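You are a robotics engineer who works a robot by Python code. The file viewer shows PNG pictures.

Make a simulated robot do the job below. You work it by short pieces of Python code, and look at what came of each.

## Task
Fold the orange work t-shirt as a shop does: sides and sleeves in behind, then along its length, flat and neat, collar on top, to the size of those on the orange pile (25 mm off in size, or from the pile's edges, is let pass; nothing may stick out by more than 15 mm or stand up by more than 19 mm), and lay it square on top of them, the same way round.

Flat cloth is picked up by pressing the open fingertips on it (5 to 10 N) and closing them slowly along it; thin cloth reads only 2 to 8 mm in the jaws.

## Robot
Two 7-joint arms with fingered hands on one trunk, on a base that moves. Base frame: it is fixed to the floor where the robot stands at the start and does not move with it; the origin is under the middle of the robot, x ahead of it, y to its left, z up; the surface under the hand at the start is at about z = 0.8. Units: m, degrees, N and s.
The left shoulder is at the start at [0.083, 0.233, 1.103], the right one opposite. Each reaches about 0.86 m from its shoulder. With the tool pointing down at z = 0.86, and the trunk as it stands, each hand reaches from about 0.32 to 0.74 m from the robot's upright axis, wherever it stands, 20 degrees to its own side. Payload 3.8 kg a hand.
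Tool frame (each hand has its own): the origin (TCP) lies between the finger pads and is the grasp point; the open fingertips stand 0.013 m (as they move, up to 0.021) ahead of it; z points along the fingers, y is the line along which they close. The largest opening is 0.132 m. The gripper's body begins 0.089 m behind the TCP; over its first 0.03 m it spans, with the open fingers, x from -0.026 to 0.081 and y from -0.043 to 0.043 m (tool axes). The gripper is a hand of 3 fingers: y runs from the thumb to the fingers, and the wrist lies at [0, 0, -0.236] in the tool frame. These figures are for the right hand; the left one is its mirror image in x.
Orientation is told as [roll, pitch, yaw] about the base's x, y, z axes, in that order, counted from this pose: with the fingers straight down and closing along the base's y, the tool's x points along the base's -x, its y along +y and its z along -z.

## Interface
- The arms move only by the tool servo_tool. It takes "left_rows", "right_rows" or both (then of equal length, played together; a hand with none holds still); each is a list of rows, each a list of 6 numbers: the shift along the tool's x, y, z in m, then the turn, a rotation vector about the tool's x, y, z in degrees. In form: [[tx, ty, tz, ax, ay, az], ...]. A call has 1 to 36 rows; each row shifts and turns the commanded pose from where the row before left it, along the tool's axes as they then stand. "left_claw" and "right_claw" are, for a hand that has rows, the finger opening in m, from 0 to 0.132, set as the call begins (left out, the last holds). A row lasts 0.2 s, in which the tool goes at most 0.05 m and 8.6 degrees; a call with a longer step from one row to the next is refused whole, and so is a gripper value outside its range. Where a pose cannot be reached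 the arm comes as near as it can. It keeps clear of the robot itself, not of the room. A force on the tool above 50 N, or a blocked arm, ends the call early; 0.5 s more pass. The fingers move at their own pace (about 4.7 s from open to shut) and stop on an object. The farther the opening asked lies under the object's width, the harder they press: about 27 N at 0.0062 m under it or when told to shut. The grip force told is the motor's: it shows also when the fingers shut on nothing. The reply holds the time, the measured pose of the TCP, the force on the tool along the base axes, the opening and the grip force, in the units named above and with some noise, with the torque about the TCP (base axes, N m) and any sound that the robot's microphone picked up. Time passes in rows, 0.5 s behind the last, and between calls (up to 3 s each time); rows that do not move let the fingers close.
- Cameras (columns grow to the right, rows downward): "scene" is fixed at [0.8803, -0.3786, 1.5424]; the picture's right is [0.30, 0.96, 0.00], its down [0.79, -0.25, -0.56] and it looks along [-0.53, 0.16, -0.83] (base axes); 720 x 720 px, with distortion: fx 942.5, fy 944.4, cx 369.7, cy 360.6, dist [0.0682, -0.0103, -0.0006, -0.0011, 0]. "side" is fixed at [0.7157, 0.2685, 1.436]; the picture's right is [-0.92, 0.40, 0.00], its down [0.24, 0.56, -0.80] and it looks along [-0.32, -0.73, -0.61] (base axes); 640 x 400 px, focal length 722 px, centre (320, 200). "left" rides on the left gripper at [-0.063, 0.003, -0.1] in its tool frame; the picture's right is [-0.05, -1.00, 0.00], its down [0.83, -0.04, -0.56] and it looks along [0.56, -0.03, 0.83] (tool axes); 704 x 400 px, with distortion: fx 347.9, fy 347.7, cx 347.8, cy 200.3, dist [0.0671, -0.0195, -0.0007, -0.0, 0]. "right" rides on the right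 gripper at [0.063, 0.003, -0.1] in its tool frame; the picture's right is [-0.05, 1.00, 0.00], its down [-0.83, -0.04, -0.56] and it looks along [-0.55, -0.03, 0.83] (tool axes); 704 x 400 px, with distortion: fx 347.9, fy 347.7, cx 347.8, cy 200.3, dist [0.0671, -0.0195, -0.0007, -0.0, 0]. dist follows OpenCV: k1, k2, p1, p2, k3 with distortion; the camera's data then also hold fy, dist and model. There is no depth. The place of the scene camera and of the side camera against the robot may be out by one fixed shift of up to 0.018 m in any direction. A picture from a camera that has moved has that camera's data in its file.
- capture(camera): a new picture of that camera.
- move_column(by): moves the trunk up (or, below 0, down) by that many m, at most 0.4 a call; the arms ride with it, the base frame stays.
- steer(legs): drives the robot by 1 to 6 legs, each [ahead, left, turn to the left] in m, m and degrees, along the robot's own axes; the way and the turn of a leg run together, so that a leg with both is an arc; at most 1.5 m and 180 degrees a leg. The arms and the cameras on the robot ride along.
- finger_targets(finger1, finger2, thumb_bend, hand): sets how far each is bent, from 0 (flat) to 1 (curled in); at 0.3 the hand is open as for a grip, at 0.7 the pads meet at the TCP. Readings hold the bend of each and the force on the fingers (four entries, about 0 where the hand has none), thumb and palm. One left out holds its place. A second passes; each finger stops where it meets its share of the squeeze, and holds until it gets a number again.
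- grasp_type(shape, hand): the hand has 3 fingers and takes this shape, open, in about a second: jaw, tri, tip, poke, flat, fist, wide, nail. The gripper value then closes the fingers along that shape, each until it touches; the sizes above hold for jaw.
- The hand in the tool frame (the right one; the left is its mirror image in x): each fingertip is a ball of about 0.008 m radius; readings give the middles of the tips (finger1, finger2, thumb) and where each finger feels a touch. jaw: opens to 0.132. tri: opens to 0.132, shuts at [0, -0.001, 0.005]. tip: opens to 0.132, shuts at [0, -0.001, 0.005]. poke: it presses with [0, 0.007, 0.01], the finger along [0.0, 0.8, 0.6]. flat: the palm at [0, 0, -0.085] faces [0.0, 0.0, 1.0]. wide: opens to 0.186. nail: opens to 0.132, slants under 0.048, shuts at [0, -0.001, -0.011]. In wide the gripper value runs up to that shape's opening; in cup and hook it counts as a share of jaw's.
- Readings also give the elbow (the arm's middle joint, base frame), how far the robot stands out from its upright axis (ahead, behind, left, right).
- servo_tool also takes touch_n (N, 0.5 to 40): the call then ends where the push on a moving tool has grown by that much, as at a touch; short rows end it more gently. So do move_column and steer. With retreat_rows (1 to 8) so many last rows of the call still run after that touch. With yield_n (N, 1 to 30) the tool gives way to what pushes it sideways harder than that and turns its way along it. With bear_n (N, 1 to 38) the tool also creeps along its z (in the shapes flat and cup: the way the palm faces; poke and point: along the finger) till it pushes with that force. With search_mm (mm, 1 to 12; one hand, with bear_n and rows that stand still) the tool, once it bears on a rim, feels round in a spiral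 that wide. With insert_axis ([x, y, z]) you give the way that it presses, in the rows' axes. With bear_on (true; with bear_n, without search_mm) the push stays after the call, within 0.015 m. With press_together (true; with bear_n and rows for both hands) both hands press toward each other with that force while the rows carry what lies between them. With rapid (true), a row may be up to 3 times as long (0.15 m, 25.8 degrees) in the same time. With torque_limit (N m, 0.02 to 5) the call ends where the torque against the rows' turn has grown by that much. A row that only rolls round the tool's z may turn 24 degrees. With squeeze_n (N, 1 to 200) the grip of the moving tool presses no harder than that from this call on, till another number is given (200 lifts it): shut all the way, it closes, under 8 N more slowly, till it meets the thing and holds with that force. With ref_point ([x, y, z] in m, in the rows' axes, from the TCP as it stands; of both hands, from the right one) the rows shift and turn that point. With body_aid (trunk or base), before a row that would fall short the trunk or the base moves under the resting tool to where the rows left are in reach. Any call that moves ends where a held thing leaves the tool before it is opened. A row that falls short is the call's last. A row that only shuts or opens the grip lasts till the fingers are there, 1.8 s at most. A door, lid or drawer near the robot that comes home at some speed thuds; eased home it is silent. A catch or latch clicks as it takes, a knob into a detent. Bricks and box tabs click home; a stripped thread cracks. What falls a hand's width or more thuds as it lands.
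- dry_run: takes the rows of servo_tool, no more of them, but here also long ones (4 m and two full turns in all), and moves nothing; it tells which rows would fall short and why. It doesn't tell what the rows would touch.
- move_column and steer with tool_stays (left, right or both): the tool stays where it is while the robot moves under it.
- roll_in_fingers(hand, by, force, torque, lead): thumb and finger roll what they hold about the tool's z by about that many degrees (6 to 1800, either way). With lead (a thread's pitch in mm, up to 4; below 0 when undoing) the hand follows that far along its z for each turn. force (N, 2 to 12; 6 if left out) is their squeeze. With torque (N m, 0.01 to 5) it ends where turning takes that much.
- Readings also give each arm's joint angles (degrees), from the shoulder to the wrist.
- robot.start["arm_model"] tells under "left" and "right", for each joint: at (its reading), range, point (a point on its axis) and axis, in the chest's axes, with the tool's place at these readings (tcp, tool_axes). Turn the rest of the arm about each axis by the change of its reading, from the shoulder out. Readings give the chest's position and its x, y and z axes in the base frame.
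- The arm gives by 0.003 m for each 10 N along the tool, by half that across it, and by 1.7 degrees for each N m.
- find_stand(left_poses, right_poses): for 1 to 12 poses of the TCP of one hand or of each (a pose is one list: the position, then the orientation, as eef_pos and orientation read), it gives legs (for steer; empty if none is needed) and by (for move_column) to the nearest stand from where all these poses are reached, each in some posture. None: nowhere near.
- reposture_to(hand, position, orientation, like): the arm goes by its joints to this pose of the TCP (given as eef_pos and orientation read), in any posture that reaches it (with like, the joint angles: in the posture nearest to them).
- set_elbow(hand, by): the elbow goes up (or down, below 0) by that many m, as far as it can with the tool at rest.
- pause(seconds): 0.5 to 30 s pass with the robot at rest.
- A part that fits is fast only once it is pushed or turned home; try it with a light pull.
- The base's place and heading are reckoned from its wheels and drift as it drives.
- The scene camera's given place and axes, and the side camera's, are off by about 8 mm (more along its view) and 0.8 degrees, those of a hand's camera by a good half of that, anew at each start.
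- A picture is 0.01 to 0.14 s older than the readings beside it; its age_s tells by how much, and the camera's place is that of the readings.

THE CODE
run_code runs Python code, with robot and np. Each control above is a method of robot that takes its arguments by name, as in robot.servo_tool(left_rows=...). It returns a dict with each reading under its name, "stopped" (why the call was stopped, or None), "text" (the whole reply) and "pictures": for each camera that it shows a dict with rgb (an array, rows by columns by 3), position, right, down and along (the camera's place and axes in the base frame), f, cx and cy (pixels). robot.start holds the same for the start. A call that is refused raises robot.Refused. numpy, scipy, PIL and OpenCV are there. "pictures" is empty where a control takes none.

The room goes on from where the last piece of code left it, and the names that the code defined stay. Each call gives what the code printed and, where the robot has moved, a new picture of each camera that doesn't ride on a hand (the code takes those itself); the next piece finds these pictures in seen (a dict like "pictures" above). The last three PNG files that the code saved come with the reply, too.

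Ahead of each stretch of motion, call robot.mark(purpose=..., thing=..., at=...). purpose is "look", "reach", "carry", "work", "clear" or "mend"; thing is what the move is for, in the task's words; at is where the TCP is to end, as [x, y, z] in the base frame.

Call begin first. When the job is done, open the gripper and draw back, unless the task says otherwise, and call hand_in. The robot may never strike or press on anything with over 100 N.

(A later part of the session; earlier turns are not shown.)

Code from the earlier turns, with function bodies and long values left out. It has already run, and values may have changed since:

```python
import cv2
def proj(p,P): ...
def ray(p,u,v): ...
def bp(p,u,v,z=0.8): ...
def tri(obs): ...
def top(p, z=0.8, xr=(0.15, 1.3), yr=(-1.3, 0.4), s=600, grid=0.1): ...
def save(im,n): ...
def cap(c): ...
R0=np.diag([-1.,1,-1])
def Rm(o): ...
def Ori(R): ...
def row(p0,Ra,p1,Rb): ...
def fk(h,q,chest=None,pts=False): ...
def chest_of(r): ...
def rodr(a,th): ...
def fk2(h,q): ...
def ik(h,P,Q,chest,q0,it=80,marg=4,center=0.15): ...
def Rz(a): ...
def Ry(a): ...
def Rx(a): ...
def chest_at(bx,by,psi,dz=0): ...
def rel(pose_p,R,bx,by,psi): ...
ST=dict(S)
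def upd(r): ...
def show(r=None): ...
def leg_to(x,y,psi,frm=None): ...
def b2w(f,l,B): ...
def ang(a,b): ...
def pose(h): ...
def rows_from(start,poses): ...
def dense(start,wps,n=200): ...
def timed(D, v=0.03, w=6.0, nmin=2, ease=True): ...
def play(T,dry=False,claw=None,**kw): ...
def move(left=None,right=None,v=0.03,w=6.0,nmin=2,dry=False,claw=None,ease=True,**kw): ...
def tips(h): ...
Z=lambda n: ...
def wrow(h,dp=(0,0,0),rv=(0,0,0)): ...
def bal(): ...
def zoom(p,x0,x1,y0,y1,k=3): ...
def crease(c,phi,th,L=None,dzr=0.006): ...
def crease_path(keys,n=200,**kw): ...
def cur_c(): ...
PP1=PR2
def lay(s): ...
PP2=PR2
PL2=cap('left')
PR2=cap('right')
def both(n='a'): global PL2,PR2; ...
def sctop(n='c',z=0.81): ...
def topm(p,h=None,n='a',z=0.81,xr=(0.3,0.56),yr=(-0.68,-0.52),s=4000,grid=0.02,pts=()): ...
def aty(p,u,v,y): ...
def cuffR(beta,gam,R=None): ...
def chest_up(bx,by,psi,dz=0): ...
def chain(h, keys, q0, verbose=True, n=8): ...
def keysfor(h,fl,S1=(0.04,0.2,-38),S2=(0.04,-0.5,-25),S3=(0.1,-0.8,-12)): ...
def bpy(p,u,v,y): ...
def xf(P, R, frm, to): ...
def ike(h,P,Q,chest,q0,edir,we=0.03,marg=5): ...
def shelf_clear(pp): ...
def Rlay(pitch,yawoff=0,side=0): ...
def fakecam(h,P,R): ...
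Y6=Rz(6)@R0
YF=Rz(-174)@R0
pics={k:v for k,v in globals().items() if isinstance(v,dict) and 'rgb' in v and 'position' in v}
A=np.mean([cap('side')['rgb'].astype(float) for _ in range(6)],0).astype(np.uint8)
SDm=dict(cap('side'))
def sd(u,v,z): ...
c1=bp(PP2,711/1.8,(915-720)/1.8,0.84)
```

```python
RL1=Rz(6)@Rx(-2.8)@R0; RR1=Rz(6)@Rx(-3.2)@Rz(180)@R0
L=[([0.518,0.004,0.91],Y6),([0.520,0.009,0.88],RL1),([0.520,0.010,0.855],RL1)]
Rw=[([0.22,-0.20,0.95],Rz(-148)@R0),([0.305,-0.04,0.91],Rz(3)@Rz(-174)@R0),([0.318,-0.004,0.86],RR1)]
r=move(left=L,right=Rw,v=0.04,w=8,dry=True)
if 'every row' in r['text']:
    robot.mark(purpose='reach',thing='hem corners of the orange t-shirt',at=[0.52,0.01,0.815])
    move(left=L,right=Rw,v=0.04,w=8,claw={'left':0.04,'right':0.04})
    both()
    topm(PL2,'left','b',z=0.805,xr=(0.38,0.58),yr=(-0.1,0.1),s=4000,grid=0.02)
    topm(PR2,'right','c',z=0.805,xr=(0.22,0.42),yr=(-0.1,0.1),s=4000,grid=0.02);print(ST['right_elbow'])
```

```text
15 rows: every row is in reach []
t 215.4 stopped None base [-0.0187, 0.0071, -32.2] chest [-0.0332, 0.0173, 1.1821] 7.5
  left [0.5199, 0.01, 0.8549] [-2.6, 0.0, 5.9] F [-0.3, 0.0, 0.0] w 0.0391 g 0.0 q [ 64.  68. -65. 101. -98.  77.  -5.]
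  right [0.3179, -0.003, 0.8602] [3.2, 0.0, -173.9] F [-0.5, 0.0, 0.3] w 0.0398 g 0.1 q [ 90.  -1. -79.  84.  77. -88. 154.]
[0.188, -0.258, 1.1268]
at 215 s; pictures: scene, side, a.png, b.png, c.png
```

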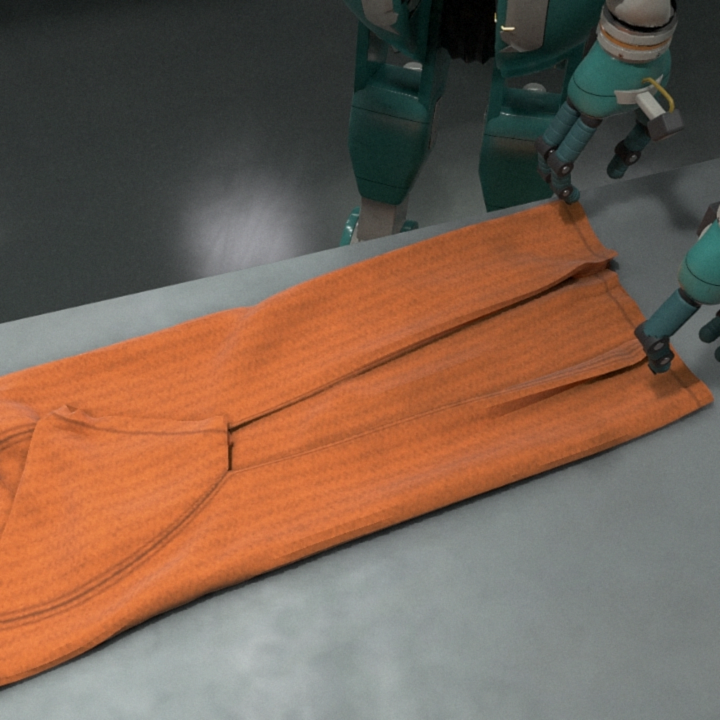

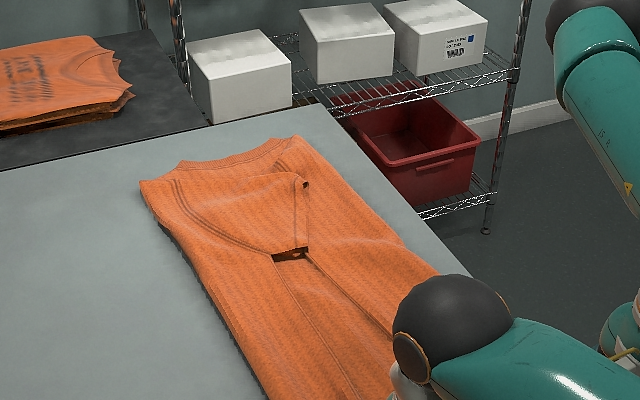

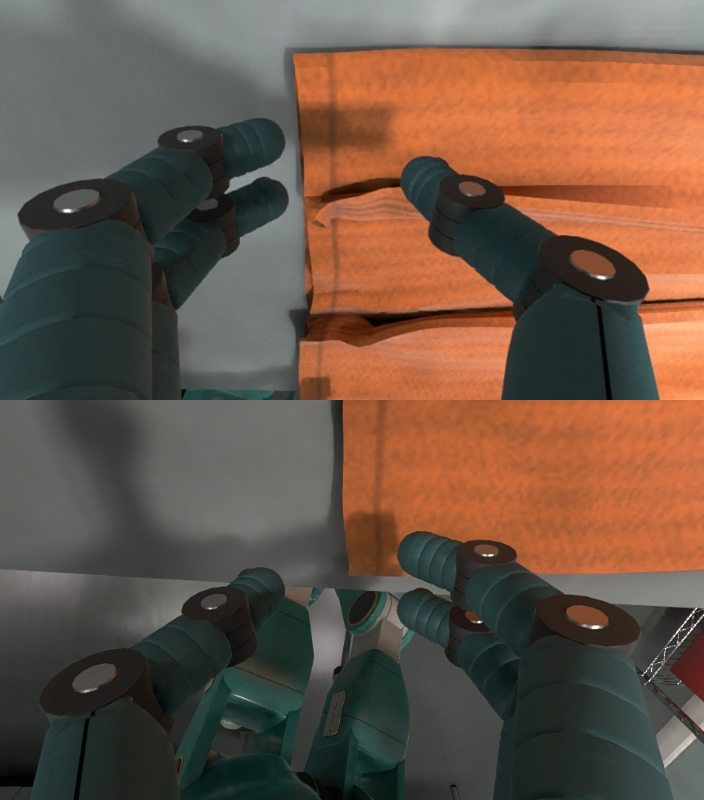

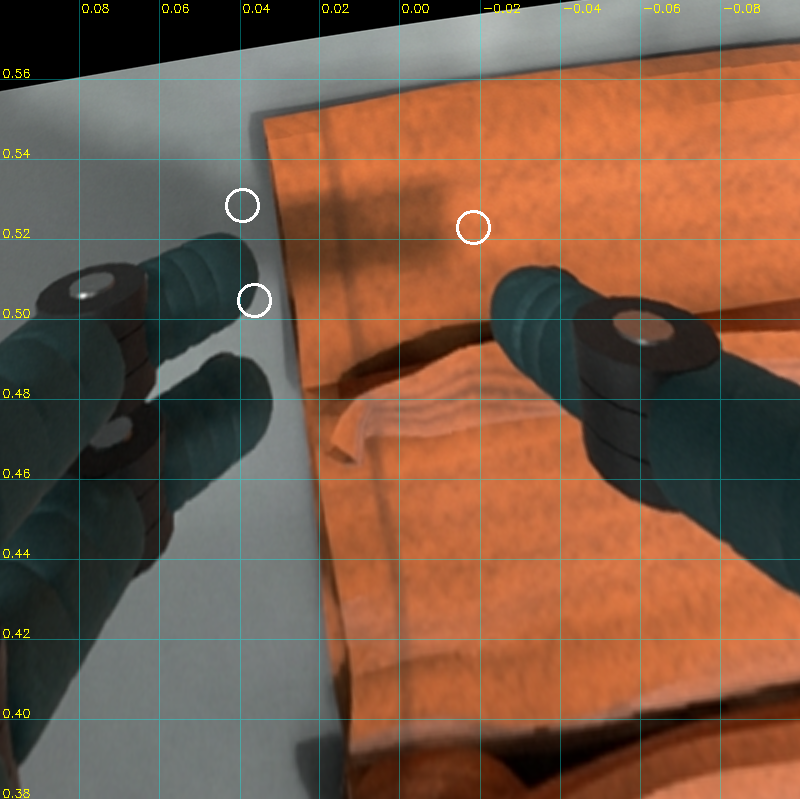

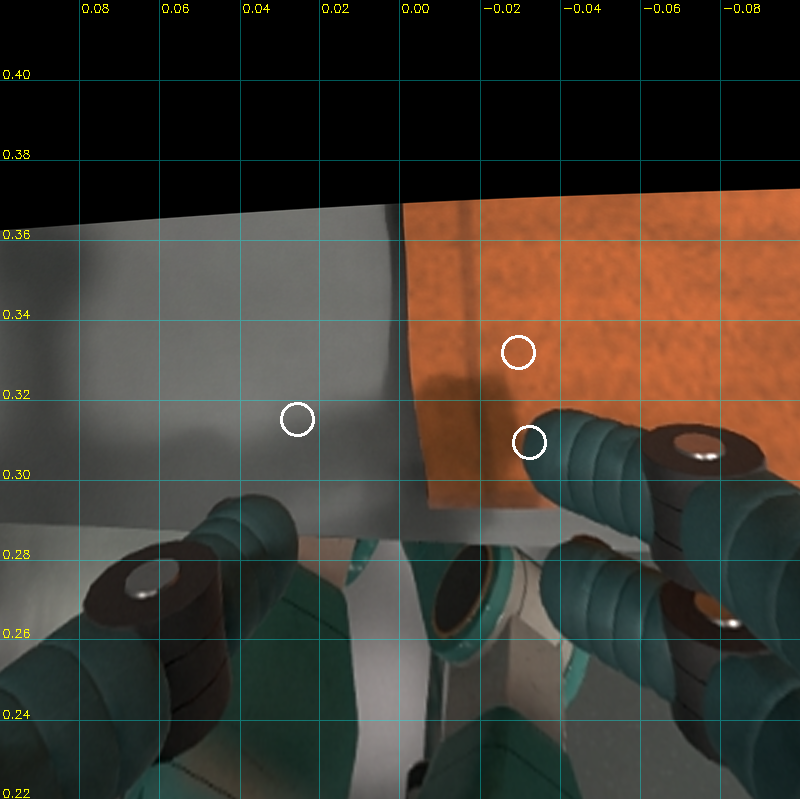

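```python
move(left=[([0.521,0.013,0.835],RL1),([0.521,0.014,0.821],RL1)],right=[([0.326,-0.015,0.84],RR1),([0.327,-0.016,0.825],RR1)],v=0.012)
r=upd(robot.servo_tool(left_rows=Z(6),right_rows=Z(6),bear_n=4));show(r);bal();both()
print(ST.get('left_touch'),ST.get('right_touch'))
```

```text
t 216.8 stopped None base [-0.0187, 0.0071, -32.2] chest [-0.0334, 0.0175, 1.1823] 7.4
  left [0.5205, 0.0142, 0.8207] [-3.0, 0.2, 5.9] F [0.1, 0.1, -0.1] w 0.0391 g 0.0 q [  61.   67.  -66.   99. -100.   74.   -7.]
  right [0.3272, -0.0166, 0.8252] [3.2, 0.0, -173.8] F [-0.2, 0.0, 0.2] w 0.0398 g 0.0 q [ 88.  -0. -83.  80.  75. -84. 151.]
t 218.5 stopped None base [-0.0187, 0.0071, -32.2] chest [-0.0336, 0.0174, 1.1825] 7.3
  left [0.5209, 0.0141, 0.8133] [-3.0, 0.2, 5.9] F [-0.7, 0.5, 5.4] w 0.0398 g 0.1 q [  60.   66.  -66.   98. -101.   73.   -7.]
  right [0.327, -0.0169, 0.8171] [3.3, 0.0, -173.8] F [-0.4, -0.2, 2.1] w 0.0401 g 0.0 q [ 87.  -1. -84.  80.  75. -84. 150.]
left F [-0.7  0.5  5.4] T [ 0.11 -0.01  0.01] cop [0.002 0.02 ] ff [1.3, 2.4, 0.1, 0.0, 0.0, 0.0]
right F [-0.4 -0.2  2.1] T [-0.01 -0.09  0.02] cop [ 0.043 -0.005] ff [0.0, 0.1, 0.0, 0.1, 0.0, 0.0]
[[-0.0139, 0.0265, 0.0138], [0.0098, 0.0272, 0.0136], None] [None, [-0.0144, 0.0297, 0.0145], None]
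at 219 s; pictures: scene, side, a.png
```

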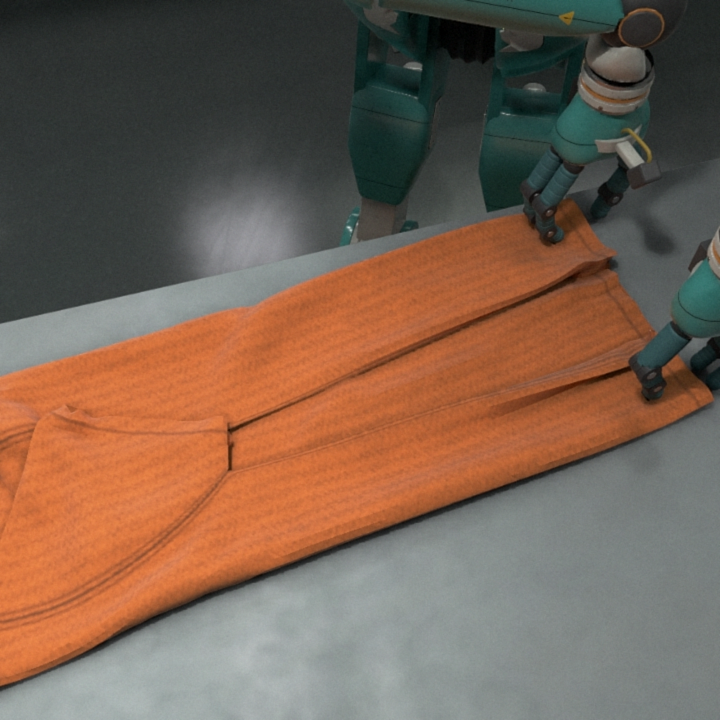

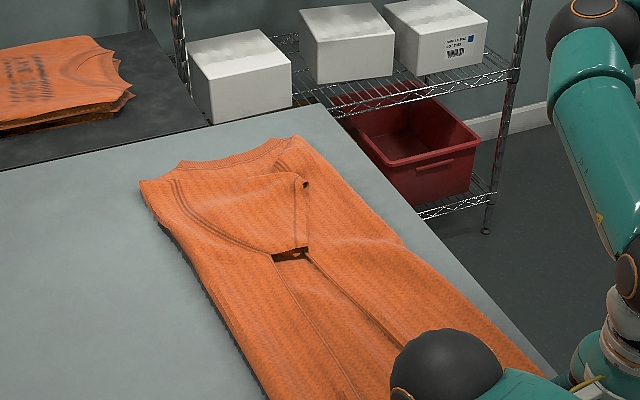

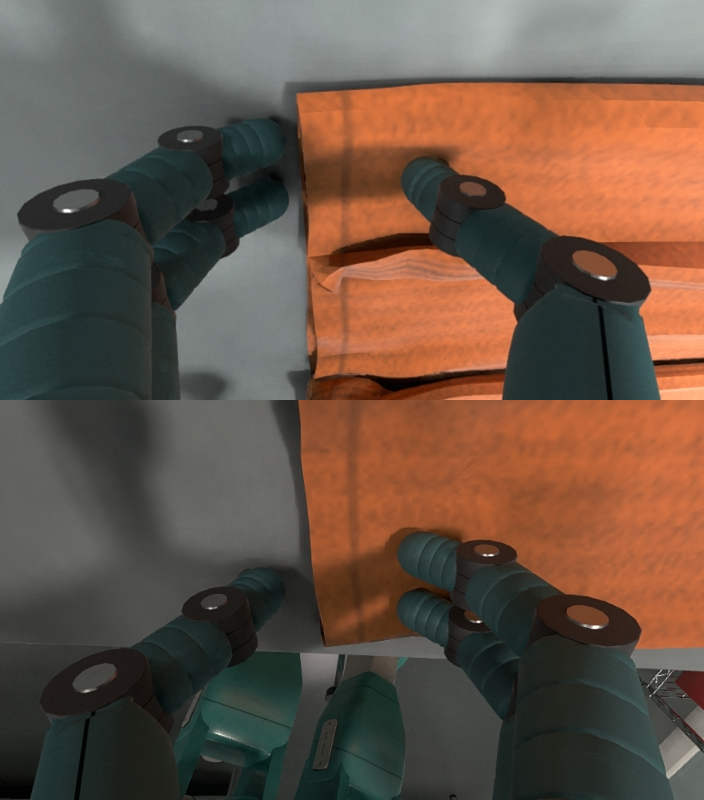

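```python
for k in('left_touch','right_touch'): ST.pop(k,None)
r=upd(robot.servo_tool(left_rows=[wrow('left',rv=(1.2,0,0))]+Z(5),right_rows=Z(6),bear_n=5));show(r);bal()
print(ST.get('left_touch'),ST.get('right_touch'),ST['left_mean force'],ST['right_mean force'])
```

```text
t 220.4 stopped None base [-0.0187, 0.0071, -32.2] chest [-0.0337, 0.0174, 1.1824] 7.4
  left [0.5211, 0.0131, 0.813] [-2.3, -0.2, 5.9] F [-0.6, 1.3, 4.8] w 0.0401 g 0.0 q [  61.   66.  -66.   98. -102.   74.   -6.]
  right [0.3268, -0.0168, 0.8159] [3.5, 0.0, -173.8] F [-0.7, -0.4, 3.8] w 0.0394 g 0.1 q [ 87.  -1. -84.  80.  74. -84. 150.]
left F [-0.6  1.3  4.8] T [-0.12 -0.08  0.  ] cop [ 0.017 -0.025] ff [0.0, 0.7, 0.1, 0.1, 0.1, 0.0]
right F [-0.7 -0.4  3.8] T [-0.06 -0.05  0.  ] cop [ 0.013 -0.016] ff [0.0, 0.1, 0.0, 0.1, 0.0, 0.1]
[None, [0.0133, 0.0284, 0.014], None] None [-0.43, 0.98, 4.44] [-0.28, -0.2, 3.8]
at 220 s; pictures: scene, side
```

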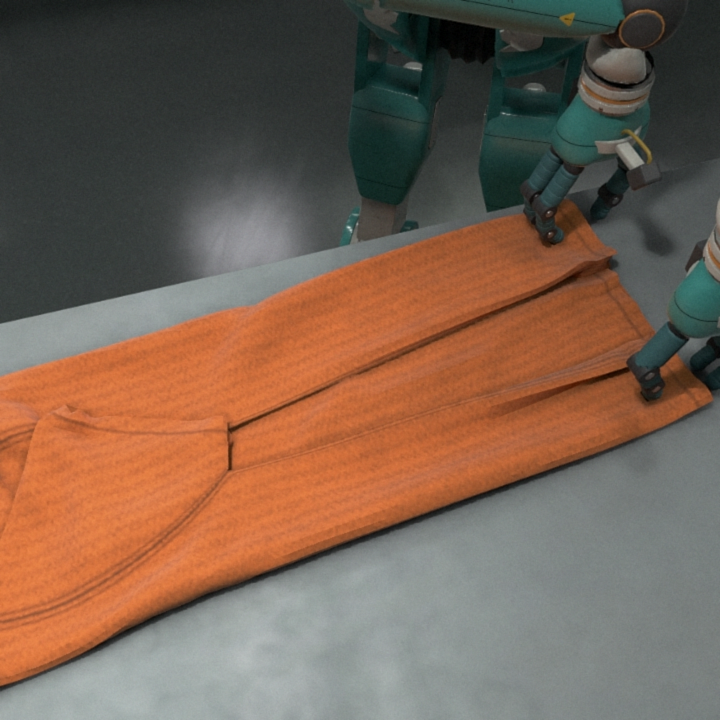

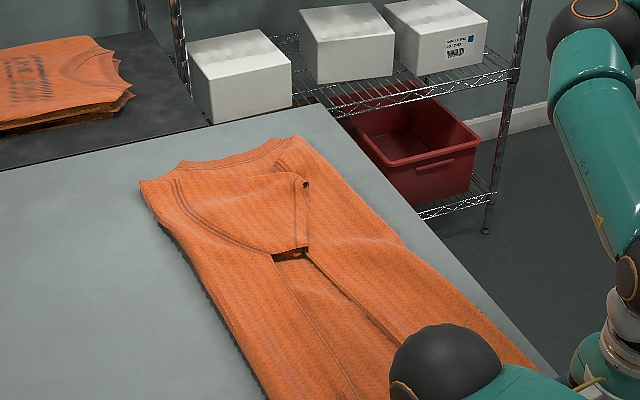

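```python
robot.mark(purpose='work',thing='pinch the hem corners of the orange t-shirt',at=[0.523,-0.005,0.813])
d=Rz(6)@np.array([0,-0.0026,0])
lr=[wrow('left',d,(-0.25,0,0)) for _ in range(7)]+Z(4)
rr=[wrow('right',d,(-1.3,0,0))]+[wrow('right',d,(-0.25,0,0)) for _ in range(6)]+Z(4)
r=upd(robot.servo_tool(left_rows=lr,right_rows=rr,left_claw=0,right_claw=0,bear_n=5));show(r);bal();both()
S=cap('scene');save(zoom(S,480,720,150,450,3),'b')
```

```text
t 223.0 stopped None base [-0.0187, 0.0071, -32.2] chest [-0.0336, 0.0172, 1.1823] 7.4
  left [0.5229, -0.0059, 0.8136] [-3.9, 0.1, 5.9] F [-0.9, -0.5, 4.4] w 0.0 g 27.1 q [  61.   64.  -66.   96. -102.   73.   -6.]
  right [0.3281, -0.0349, 0.8176] [6.3, -0.2, -174.0] F [-0.4, -0.8, 3.1] w 0.0 g 27.0 q [ 88.   0. -84.  80.  74. -85. 151.]
left F [-0.9 -0.5  4.4] T [-0.03 -0.05  0.  ] cop [ 0.011 -0.007] ff [0.1, 0.0, 0.1, 0.1, 0.0, 0.0]
right F [-0.4 -0.8  3.1] T [ 0.   -0.02  0.01] cop [0.006 0.   ] ff [0.1, 0.1, 0.0, 0.1, 0.0, 0.0]
at 223 s; pictures: scene, side, a.png, b.png
```

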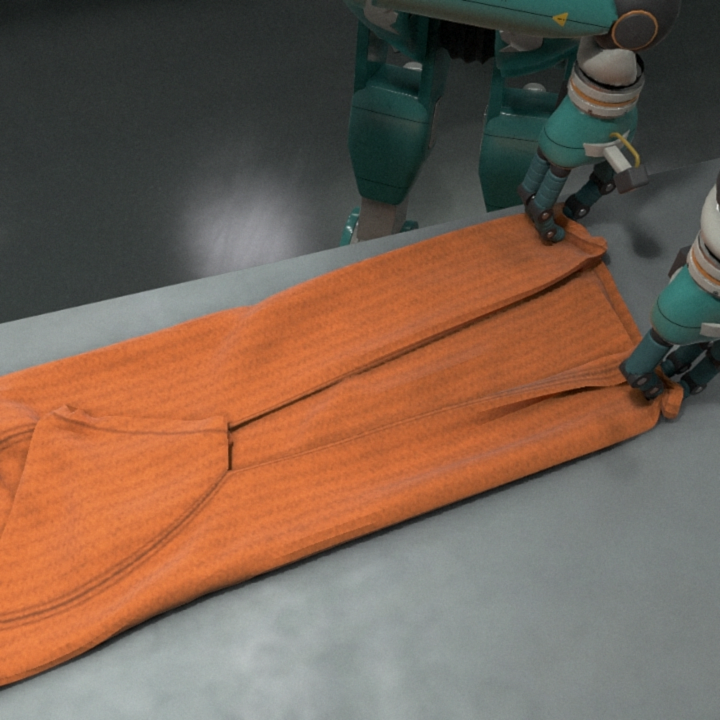

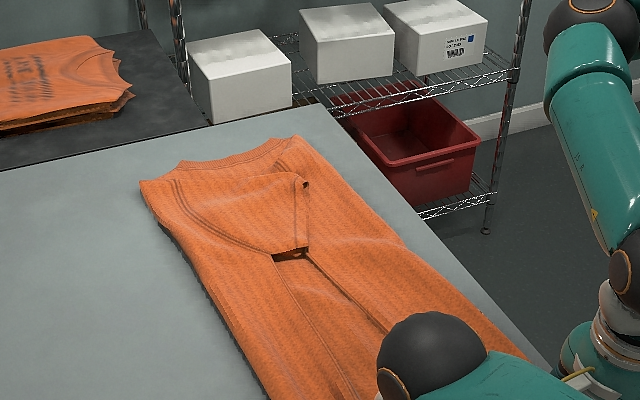

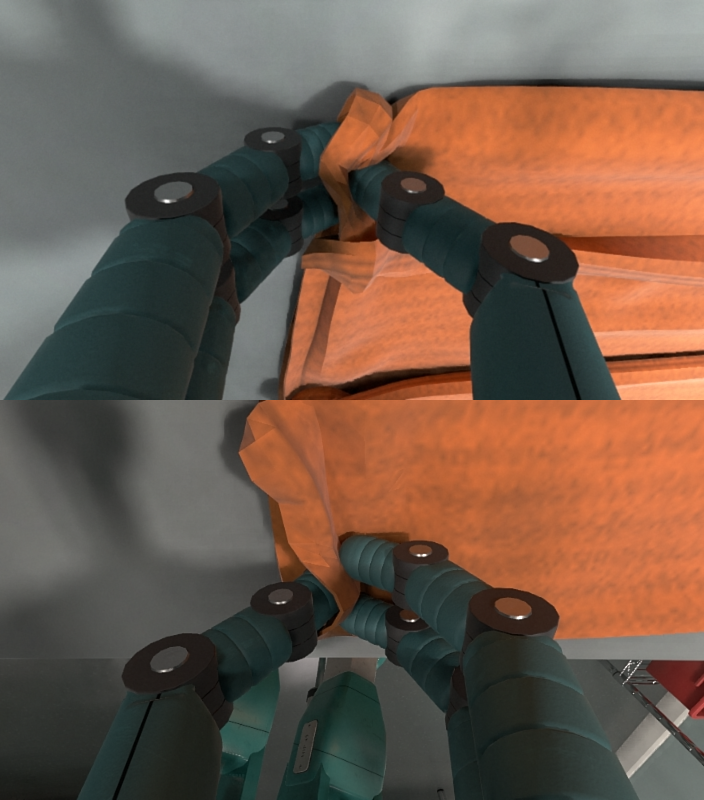

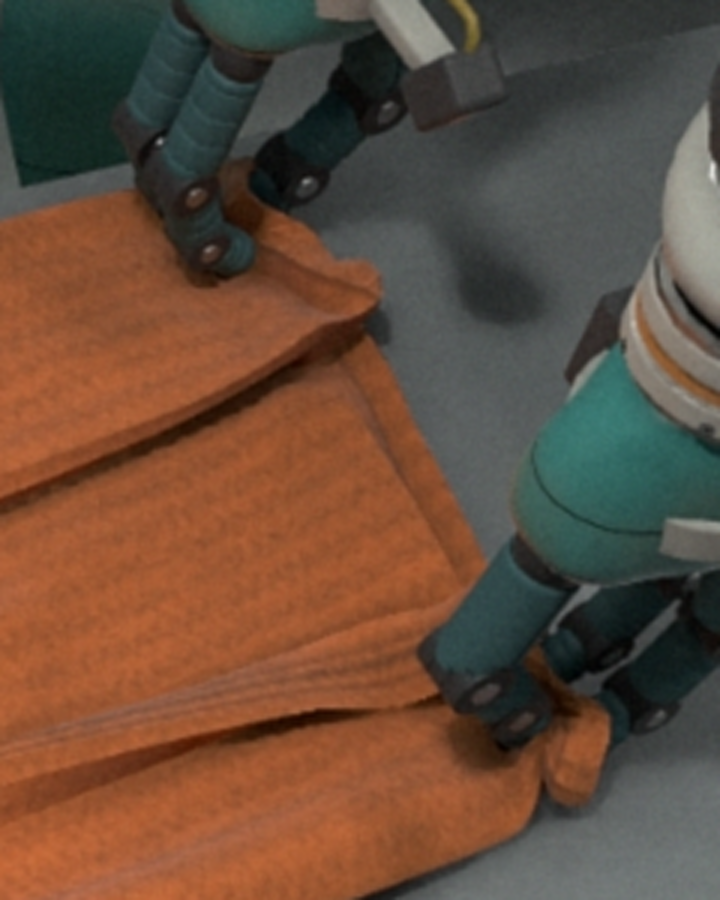

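```python
pl,Rl=pose('left');pr,Rr=pose('right')
u=Rz(5.5)@np.array([0,-1,0.])
def st(p,a,h): return p+u*a+[0,0,h]
L=[(st(pl,0.004,0.03),Rl),(st(pl,0.04,0.10),Y6),(st(pl,0.10,0.165),Rz(6)@Rx(8)@R0)]
Rw=[(st(pr,0.004,0.03),Rr),(st(pr,0.04,0.10),YF),(st(pr,0.10,0.165),Rz(6)@Rx(8)@Rz(180)@R0)]
r=move(left=L,right=Rw,v=0.022,dry=True)
if 'every row' in r['text']:
    robot.mark(purpose='work',thing='fold the orange t-shirt along its length',at=[0.578,-0.605,0.84])
    move(left=L,right=Rw,v=0.022);bal();both()
```

```text
12 rows: every row is in reach []
t 226.0 stopped None base [-0.0186, 0.0071, -32.2] chest [-0.0329, 0.0174, 1.1823] 7.5
  left [0.5325, -0.1045, 0.9765] [8.4, -0.1, 6.2] F [-0.1, 0.1, -0.5] w 0.0 g 26.9 q [ 87.  47. -66.  76. -92. 102.  -5.]
  right [0.3391, -0.1361, 0.9809] [-8.2, -0.3, -174.1] F [-0.5, -0.1, -0.2] w 0.0 g 26.6 q [ 91.  25. -64.  93.  92. -92. 138.]
left F [-0.1  0.1 -0.5] T [-0.01  0.    0.  ] cop [-0.   -0.02] ff [0.1, 0.0, 0.0, 0.0, 0.0, 0.0]
right F [-0.5 -0.1 -0.2] T [ 0.02 -0.08 -0.01] cop [0.16 0.04] ff [0.1, 0.0, 0.0, 0.0, 0.0, 0.0]
at 227 s; pictures: scene, side, a.png
```

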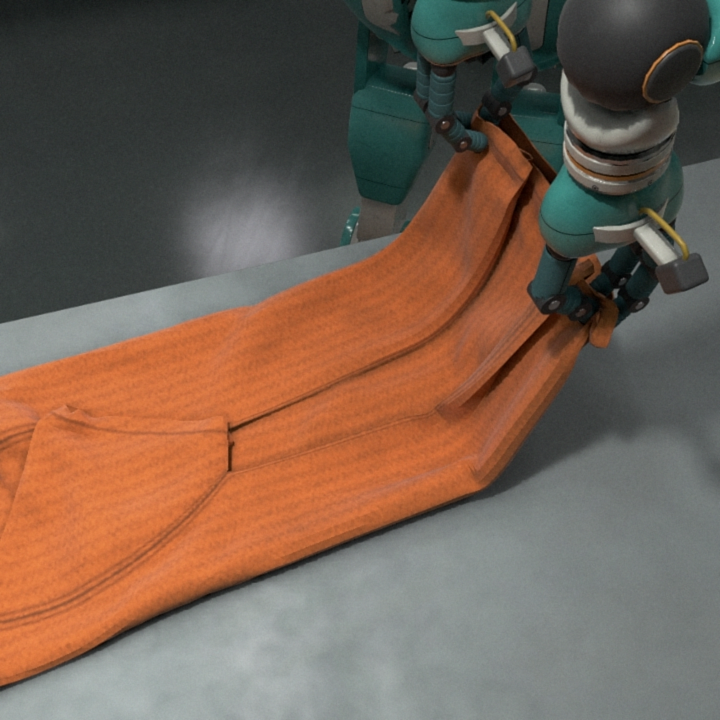

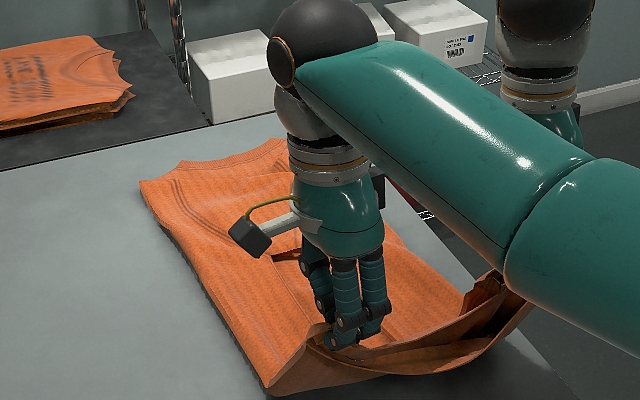

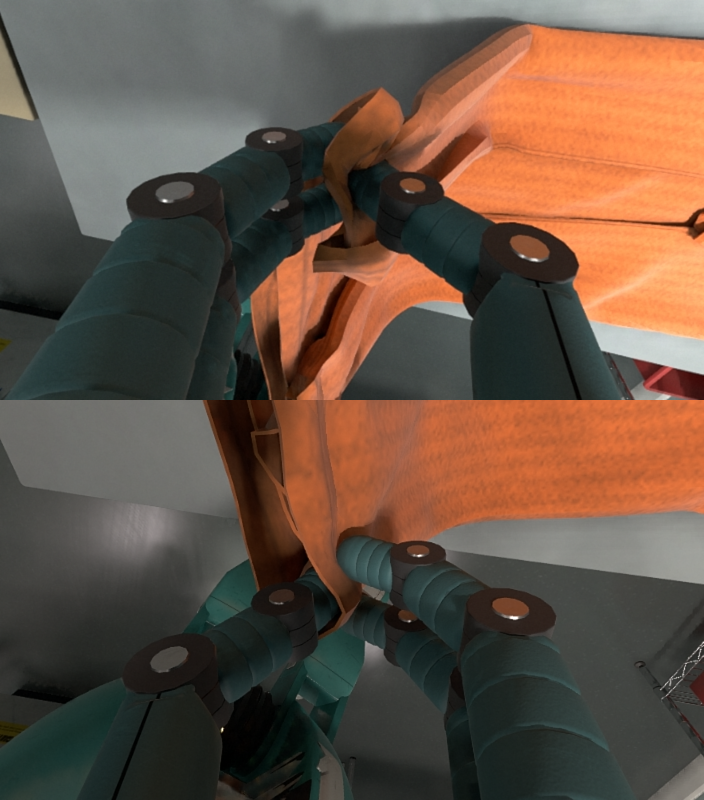

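```python
def gam(im,g=0.7): return (255*(im/255.)**g).astype(np.uint8)
save(gam(zoom(PR2,170,450,0,290,4),0.6),'a');SD=cap('side');save(gam(zoom(SD,250,560,240,400,4)),'b');S=cap('scene');save(gam(zoom(S,400,660,80,380,4)),'c')
```

```text
at 227 s; pictures: a.png, b.png, c.png
```

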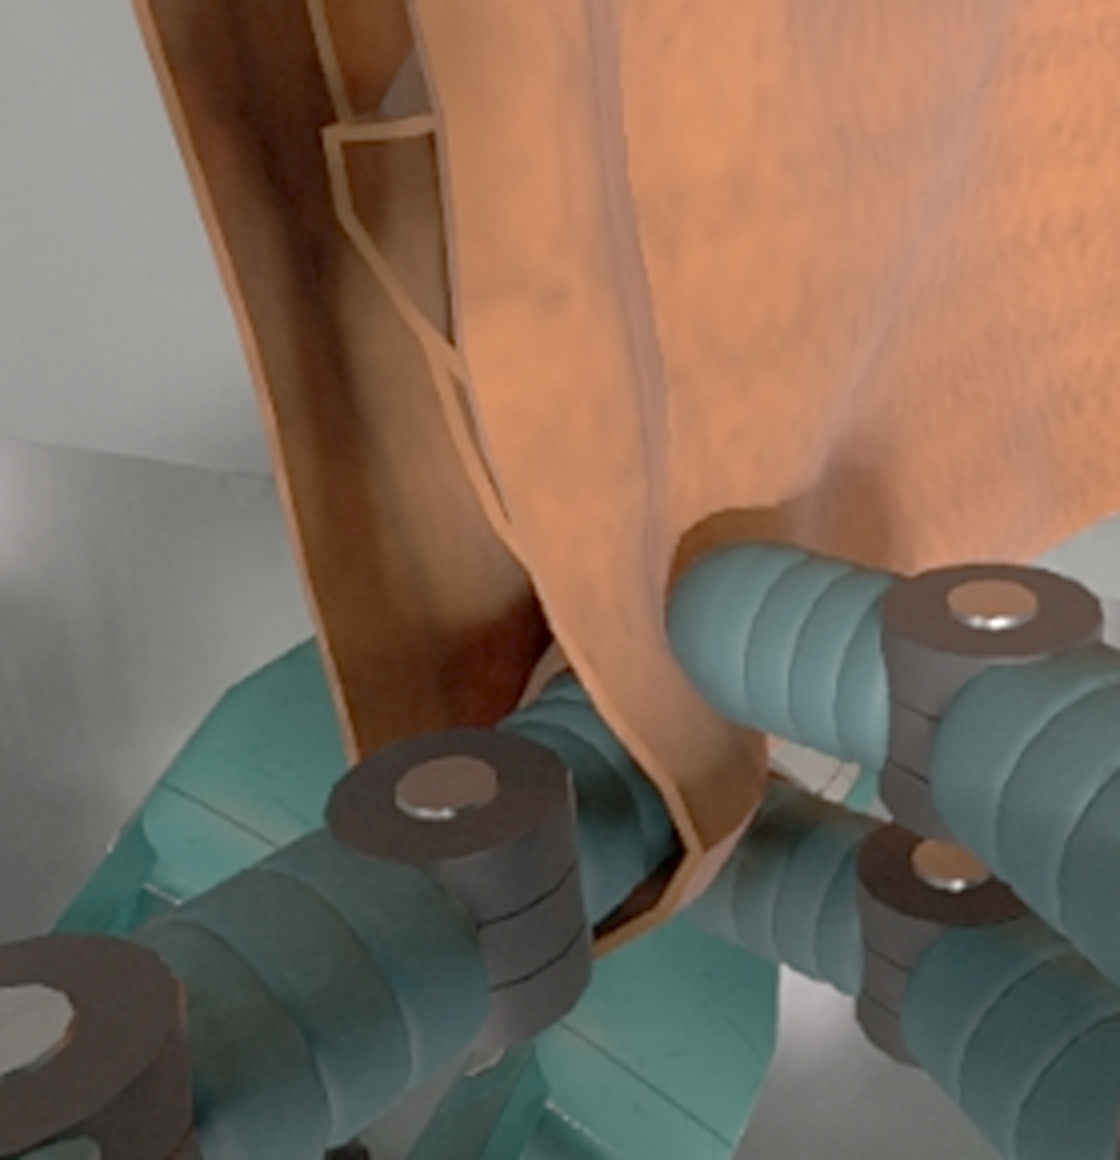

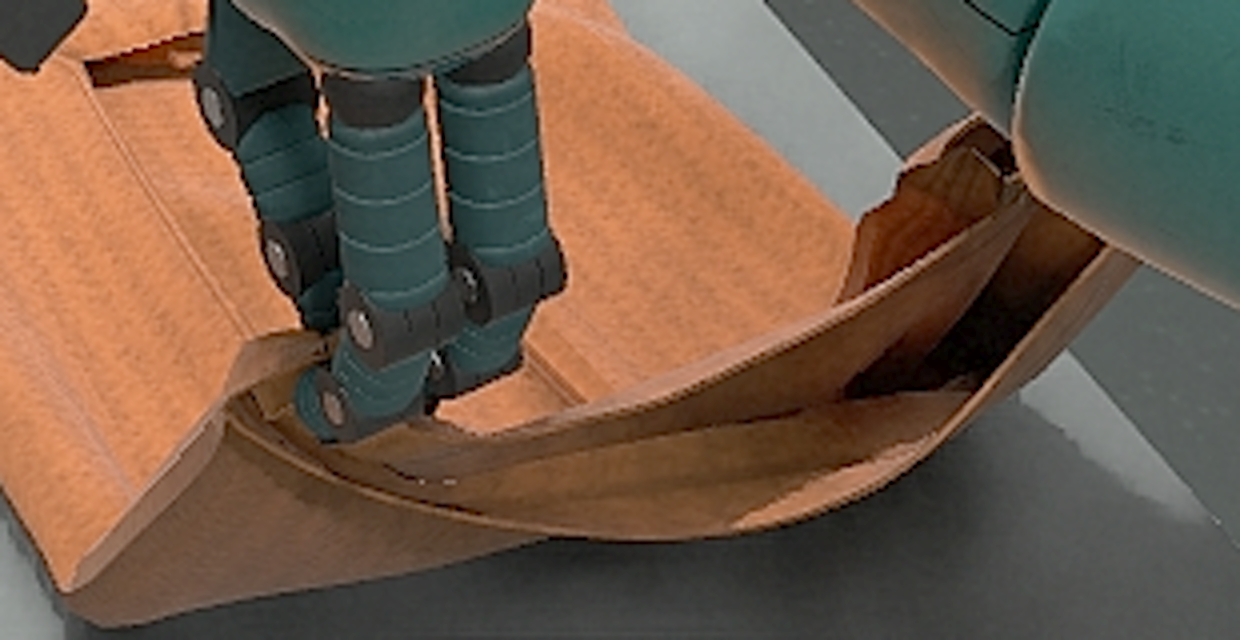

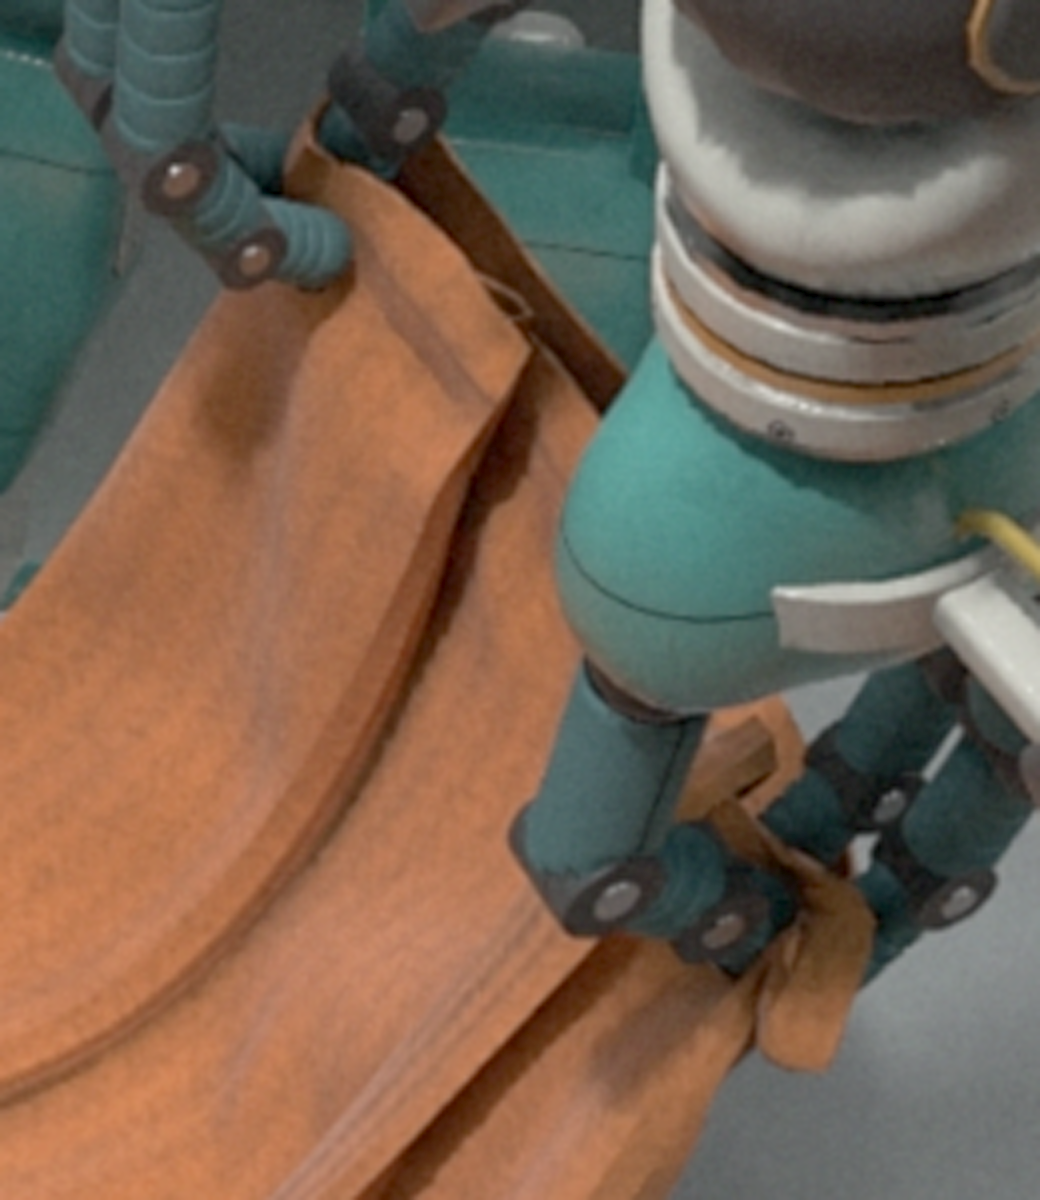

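```python
bx,by,bh=ST['robot x, y, heading']
r=upd(robot.steer(legs=[leg_to(bx+0.040,by-0.41,bh)]));show(r);bal();both();print(ST['right_elbow'],ST['stands out'])
SD=cap('side');save(cv2.resize(SD['rgb'],None,fx=2,fy=2,interpolation=cv2.INTER_CUBIC),'b')
```

```text
t 230.4 stopped None base [0.0172, -0.4141, -32.6] chest [0.0064, -0.4078, 1.1821] 7.5
  left [0.5716, -0.5299, 0.9759] [8.3, -0.2, 6.1] F [-0.1, 0.2, -0.2] w 0.0 g 27.0 q [ 87.  47. -66.  76. -92. 102.  -5.]
  right [0.3783, -0.5608, 0.9804] [-8.5, -0.1, -174.1] F [-0.5, -0.2, -0.3] w 0.0 g 27.0 q [ 91.  25. -64.  93.  92. -92. 138.]
left F [-0.1  0.2 -0.2] T [-0.02  0.01 -0.01] cop [-0.02 -0.04] ff [0.1, 0.0, 0.0, 0.1, 0.1, 0.0]
right F [-0.5 -0.2 -0.3] T [ 0.04 -0.09 -0.01] cop [0.18 0.08] ff [0.1, 0.1, 0.0, 0.0, 0.0, 0.1]
[0.182, -0.8131, 1.175] [0.61, 0.28, 0.44, 0.32]
at 230 s; pictures: scene, side, a.png, b.png
```

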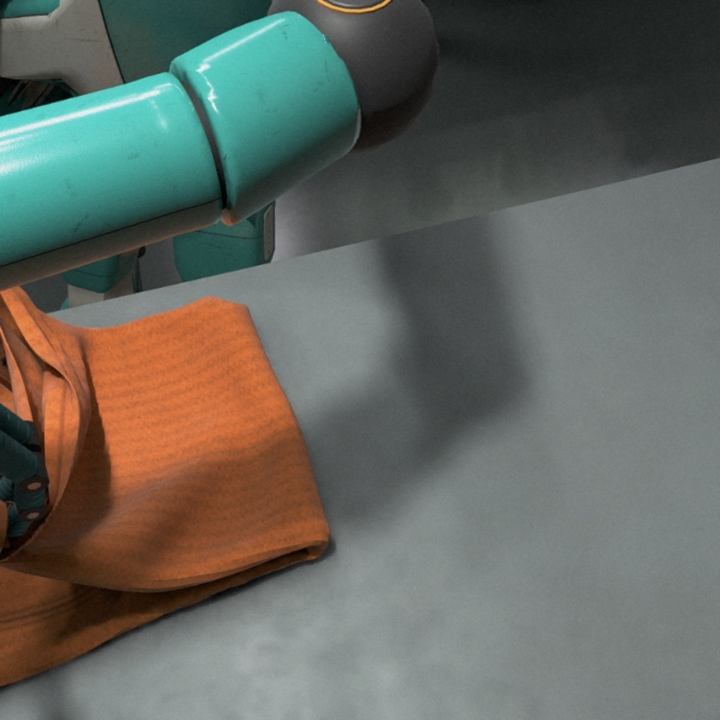

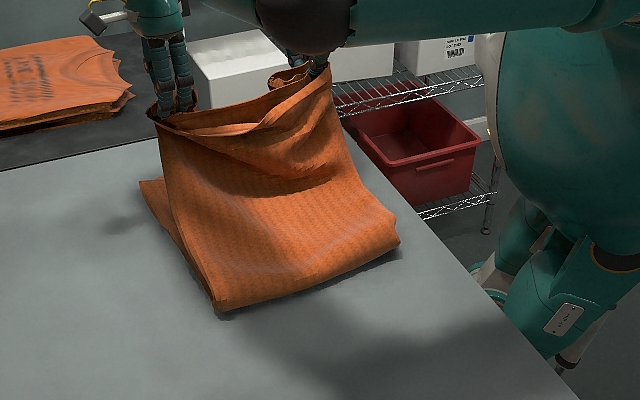

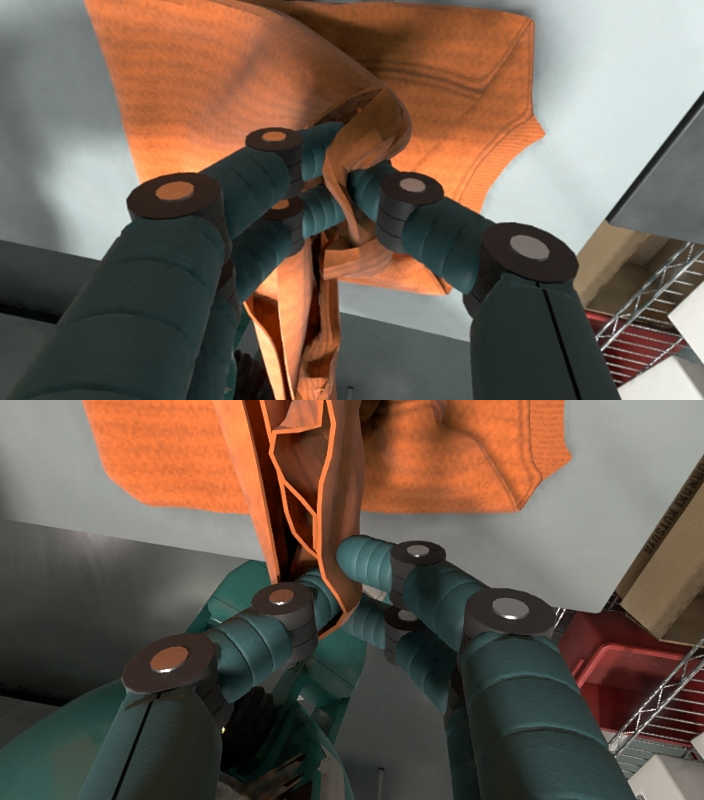

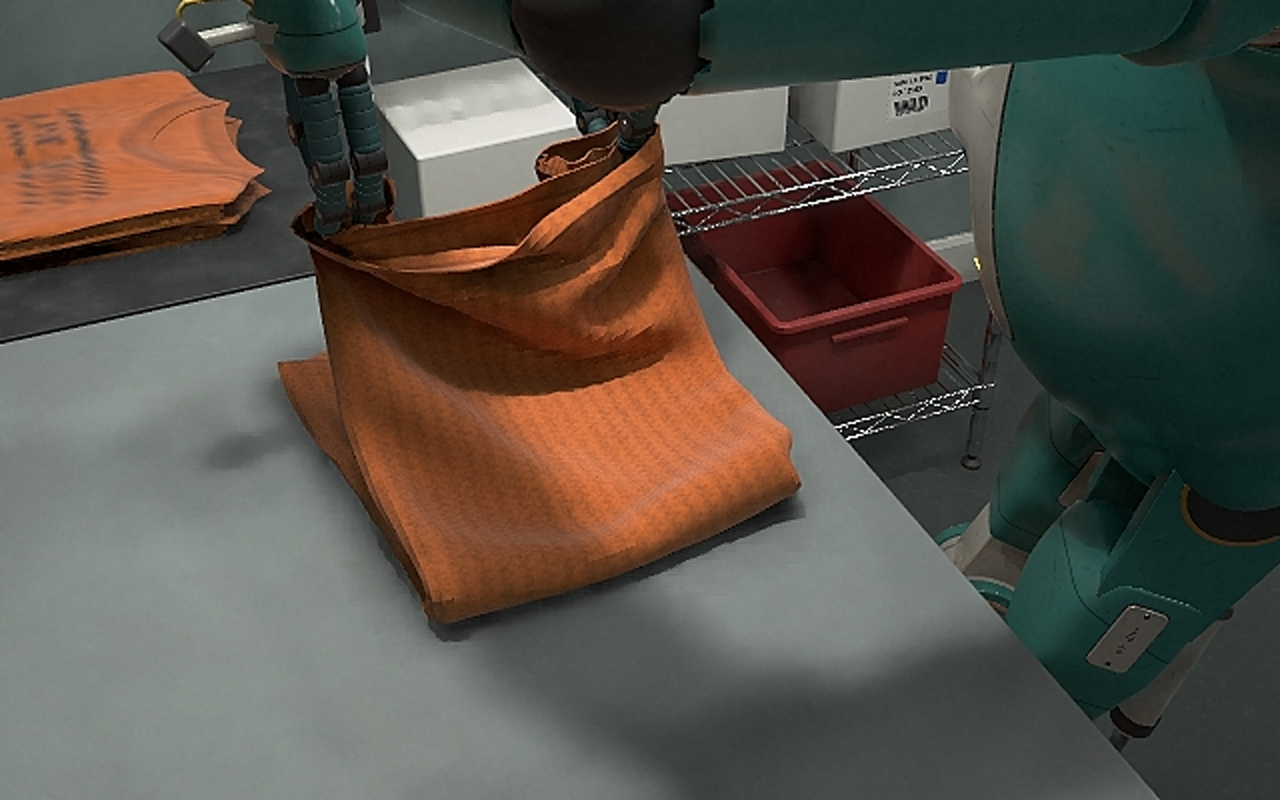

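```python
def capm(c,n=4):
    ps=[cap(c) for _ in range(n)];p=dict(ps[-1]);p['rgb']=np.mean([q['rgb'].astype(float) for q in ps],0).astype(np.uint8);return p
SD=capm('side');save(gam(zoom(SD,130,410,40,330,4)),'a');S=capm('scene');save(gam(zoom(S,0,350,270,690,3)),'b')
save(np.vstack([top(PL2,z=0.808,xr=(0.3,0.66),yr=(-0.74,-0.24),s=2000,grid=0.02),top(PR2,z=0.808,xr=(0.24,0.46),yr=(-0.74,-0.24),s=2000,grid=0.02)]),'c')
```

```text
at 230 s; pictures: a.png, b.png, c.png
```

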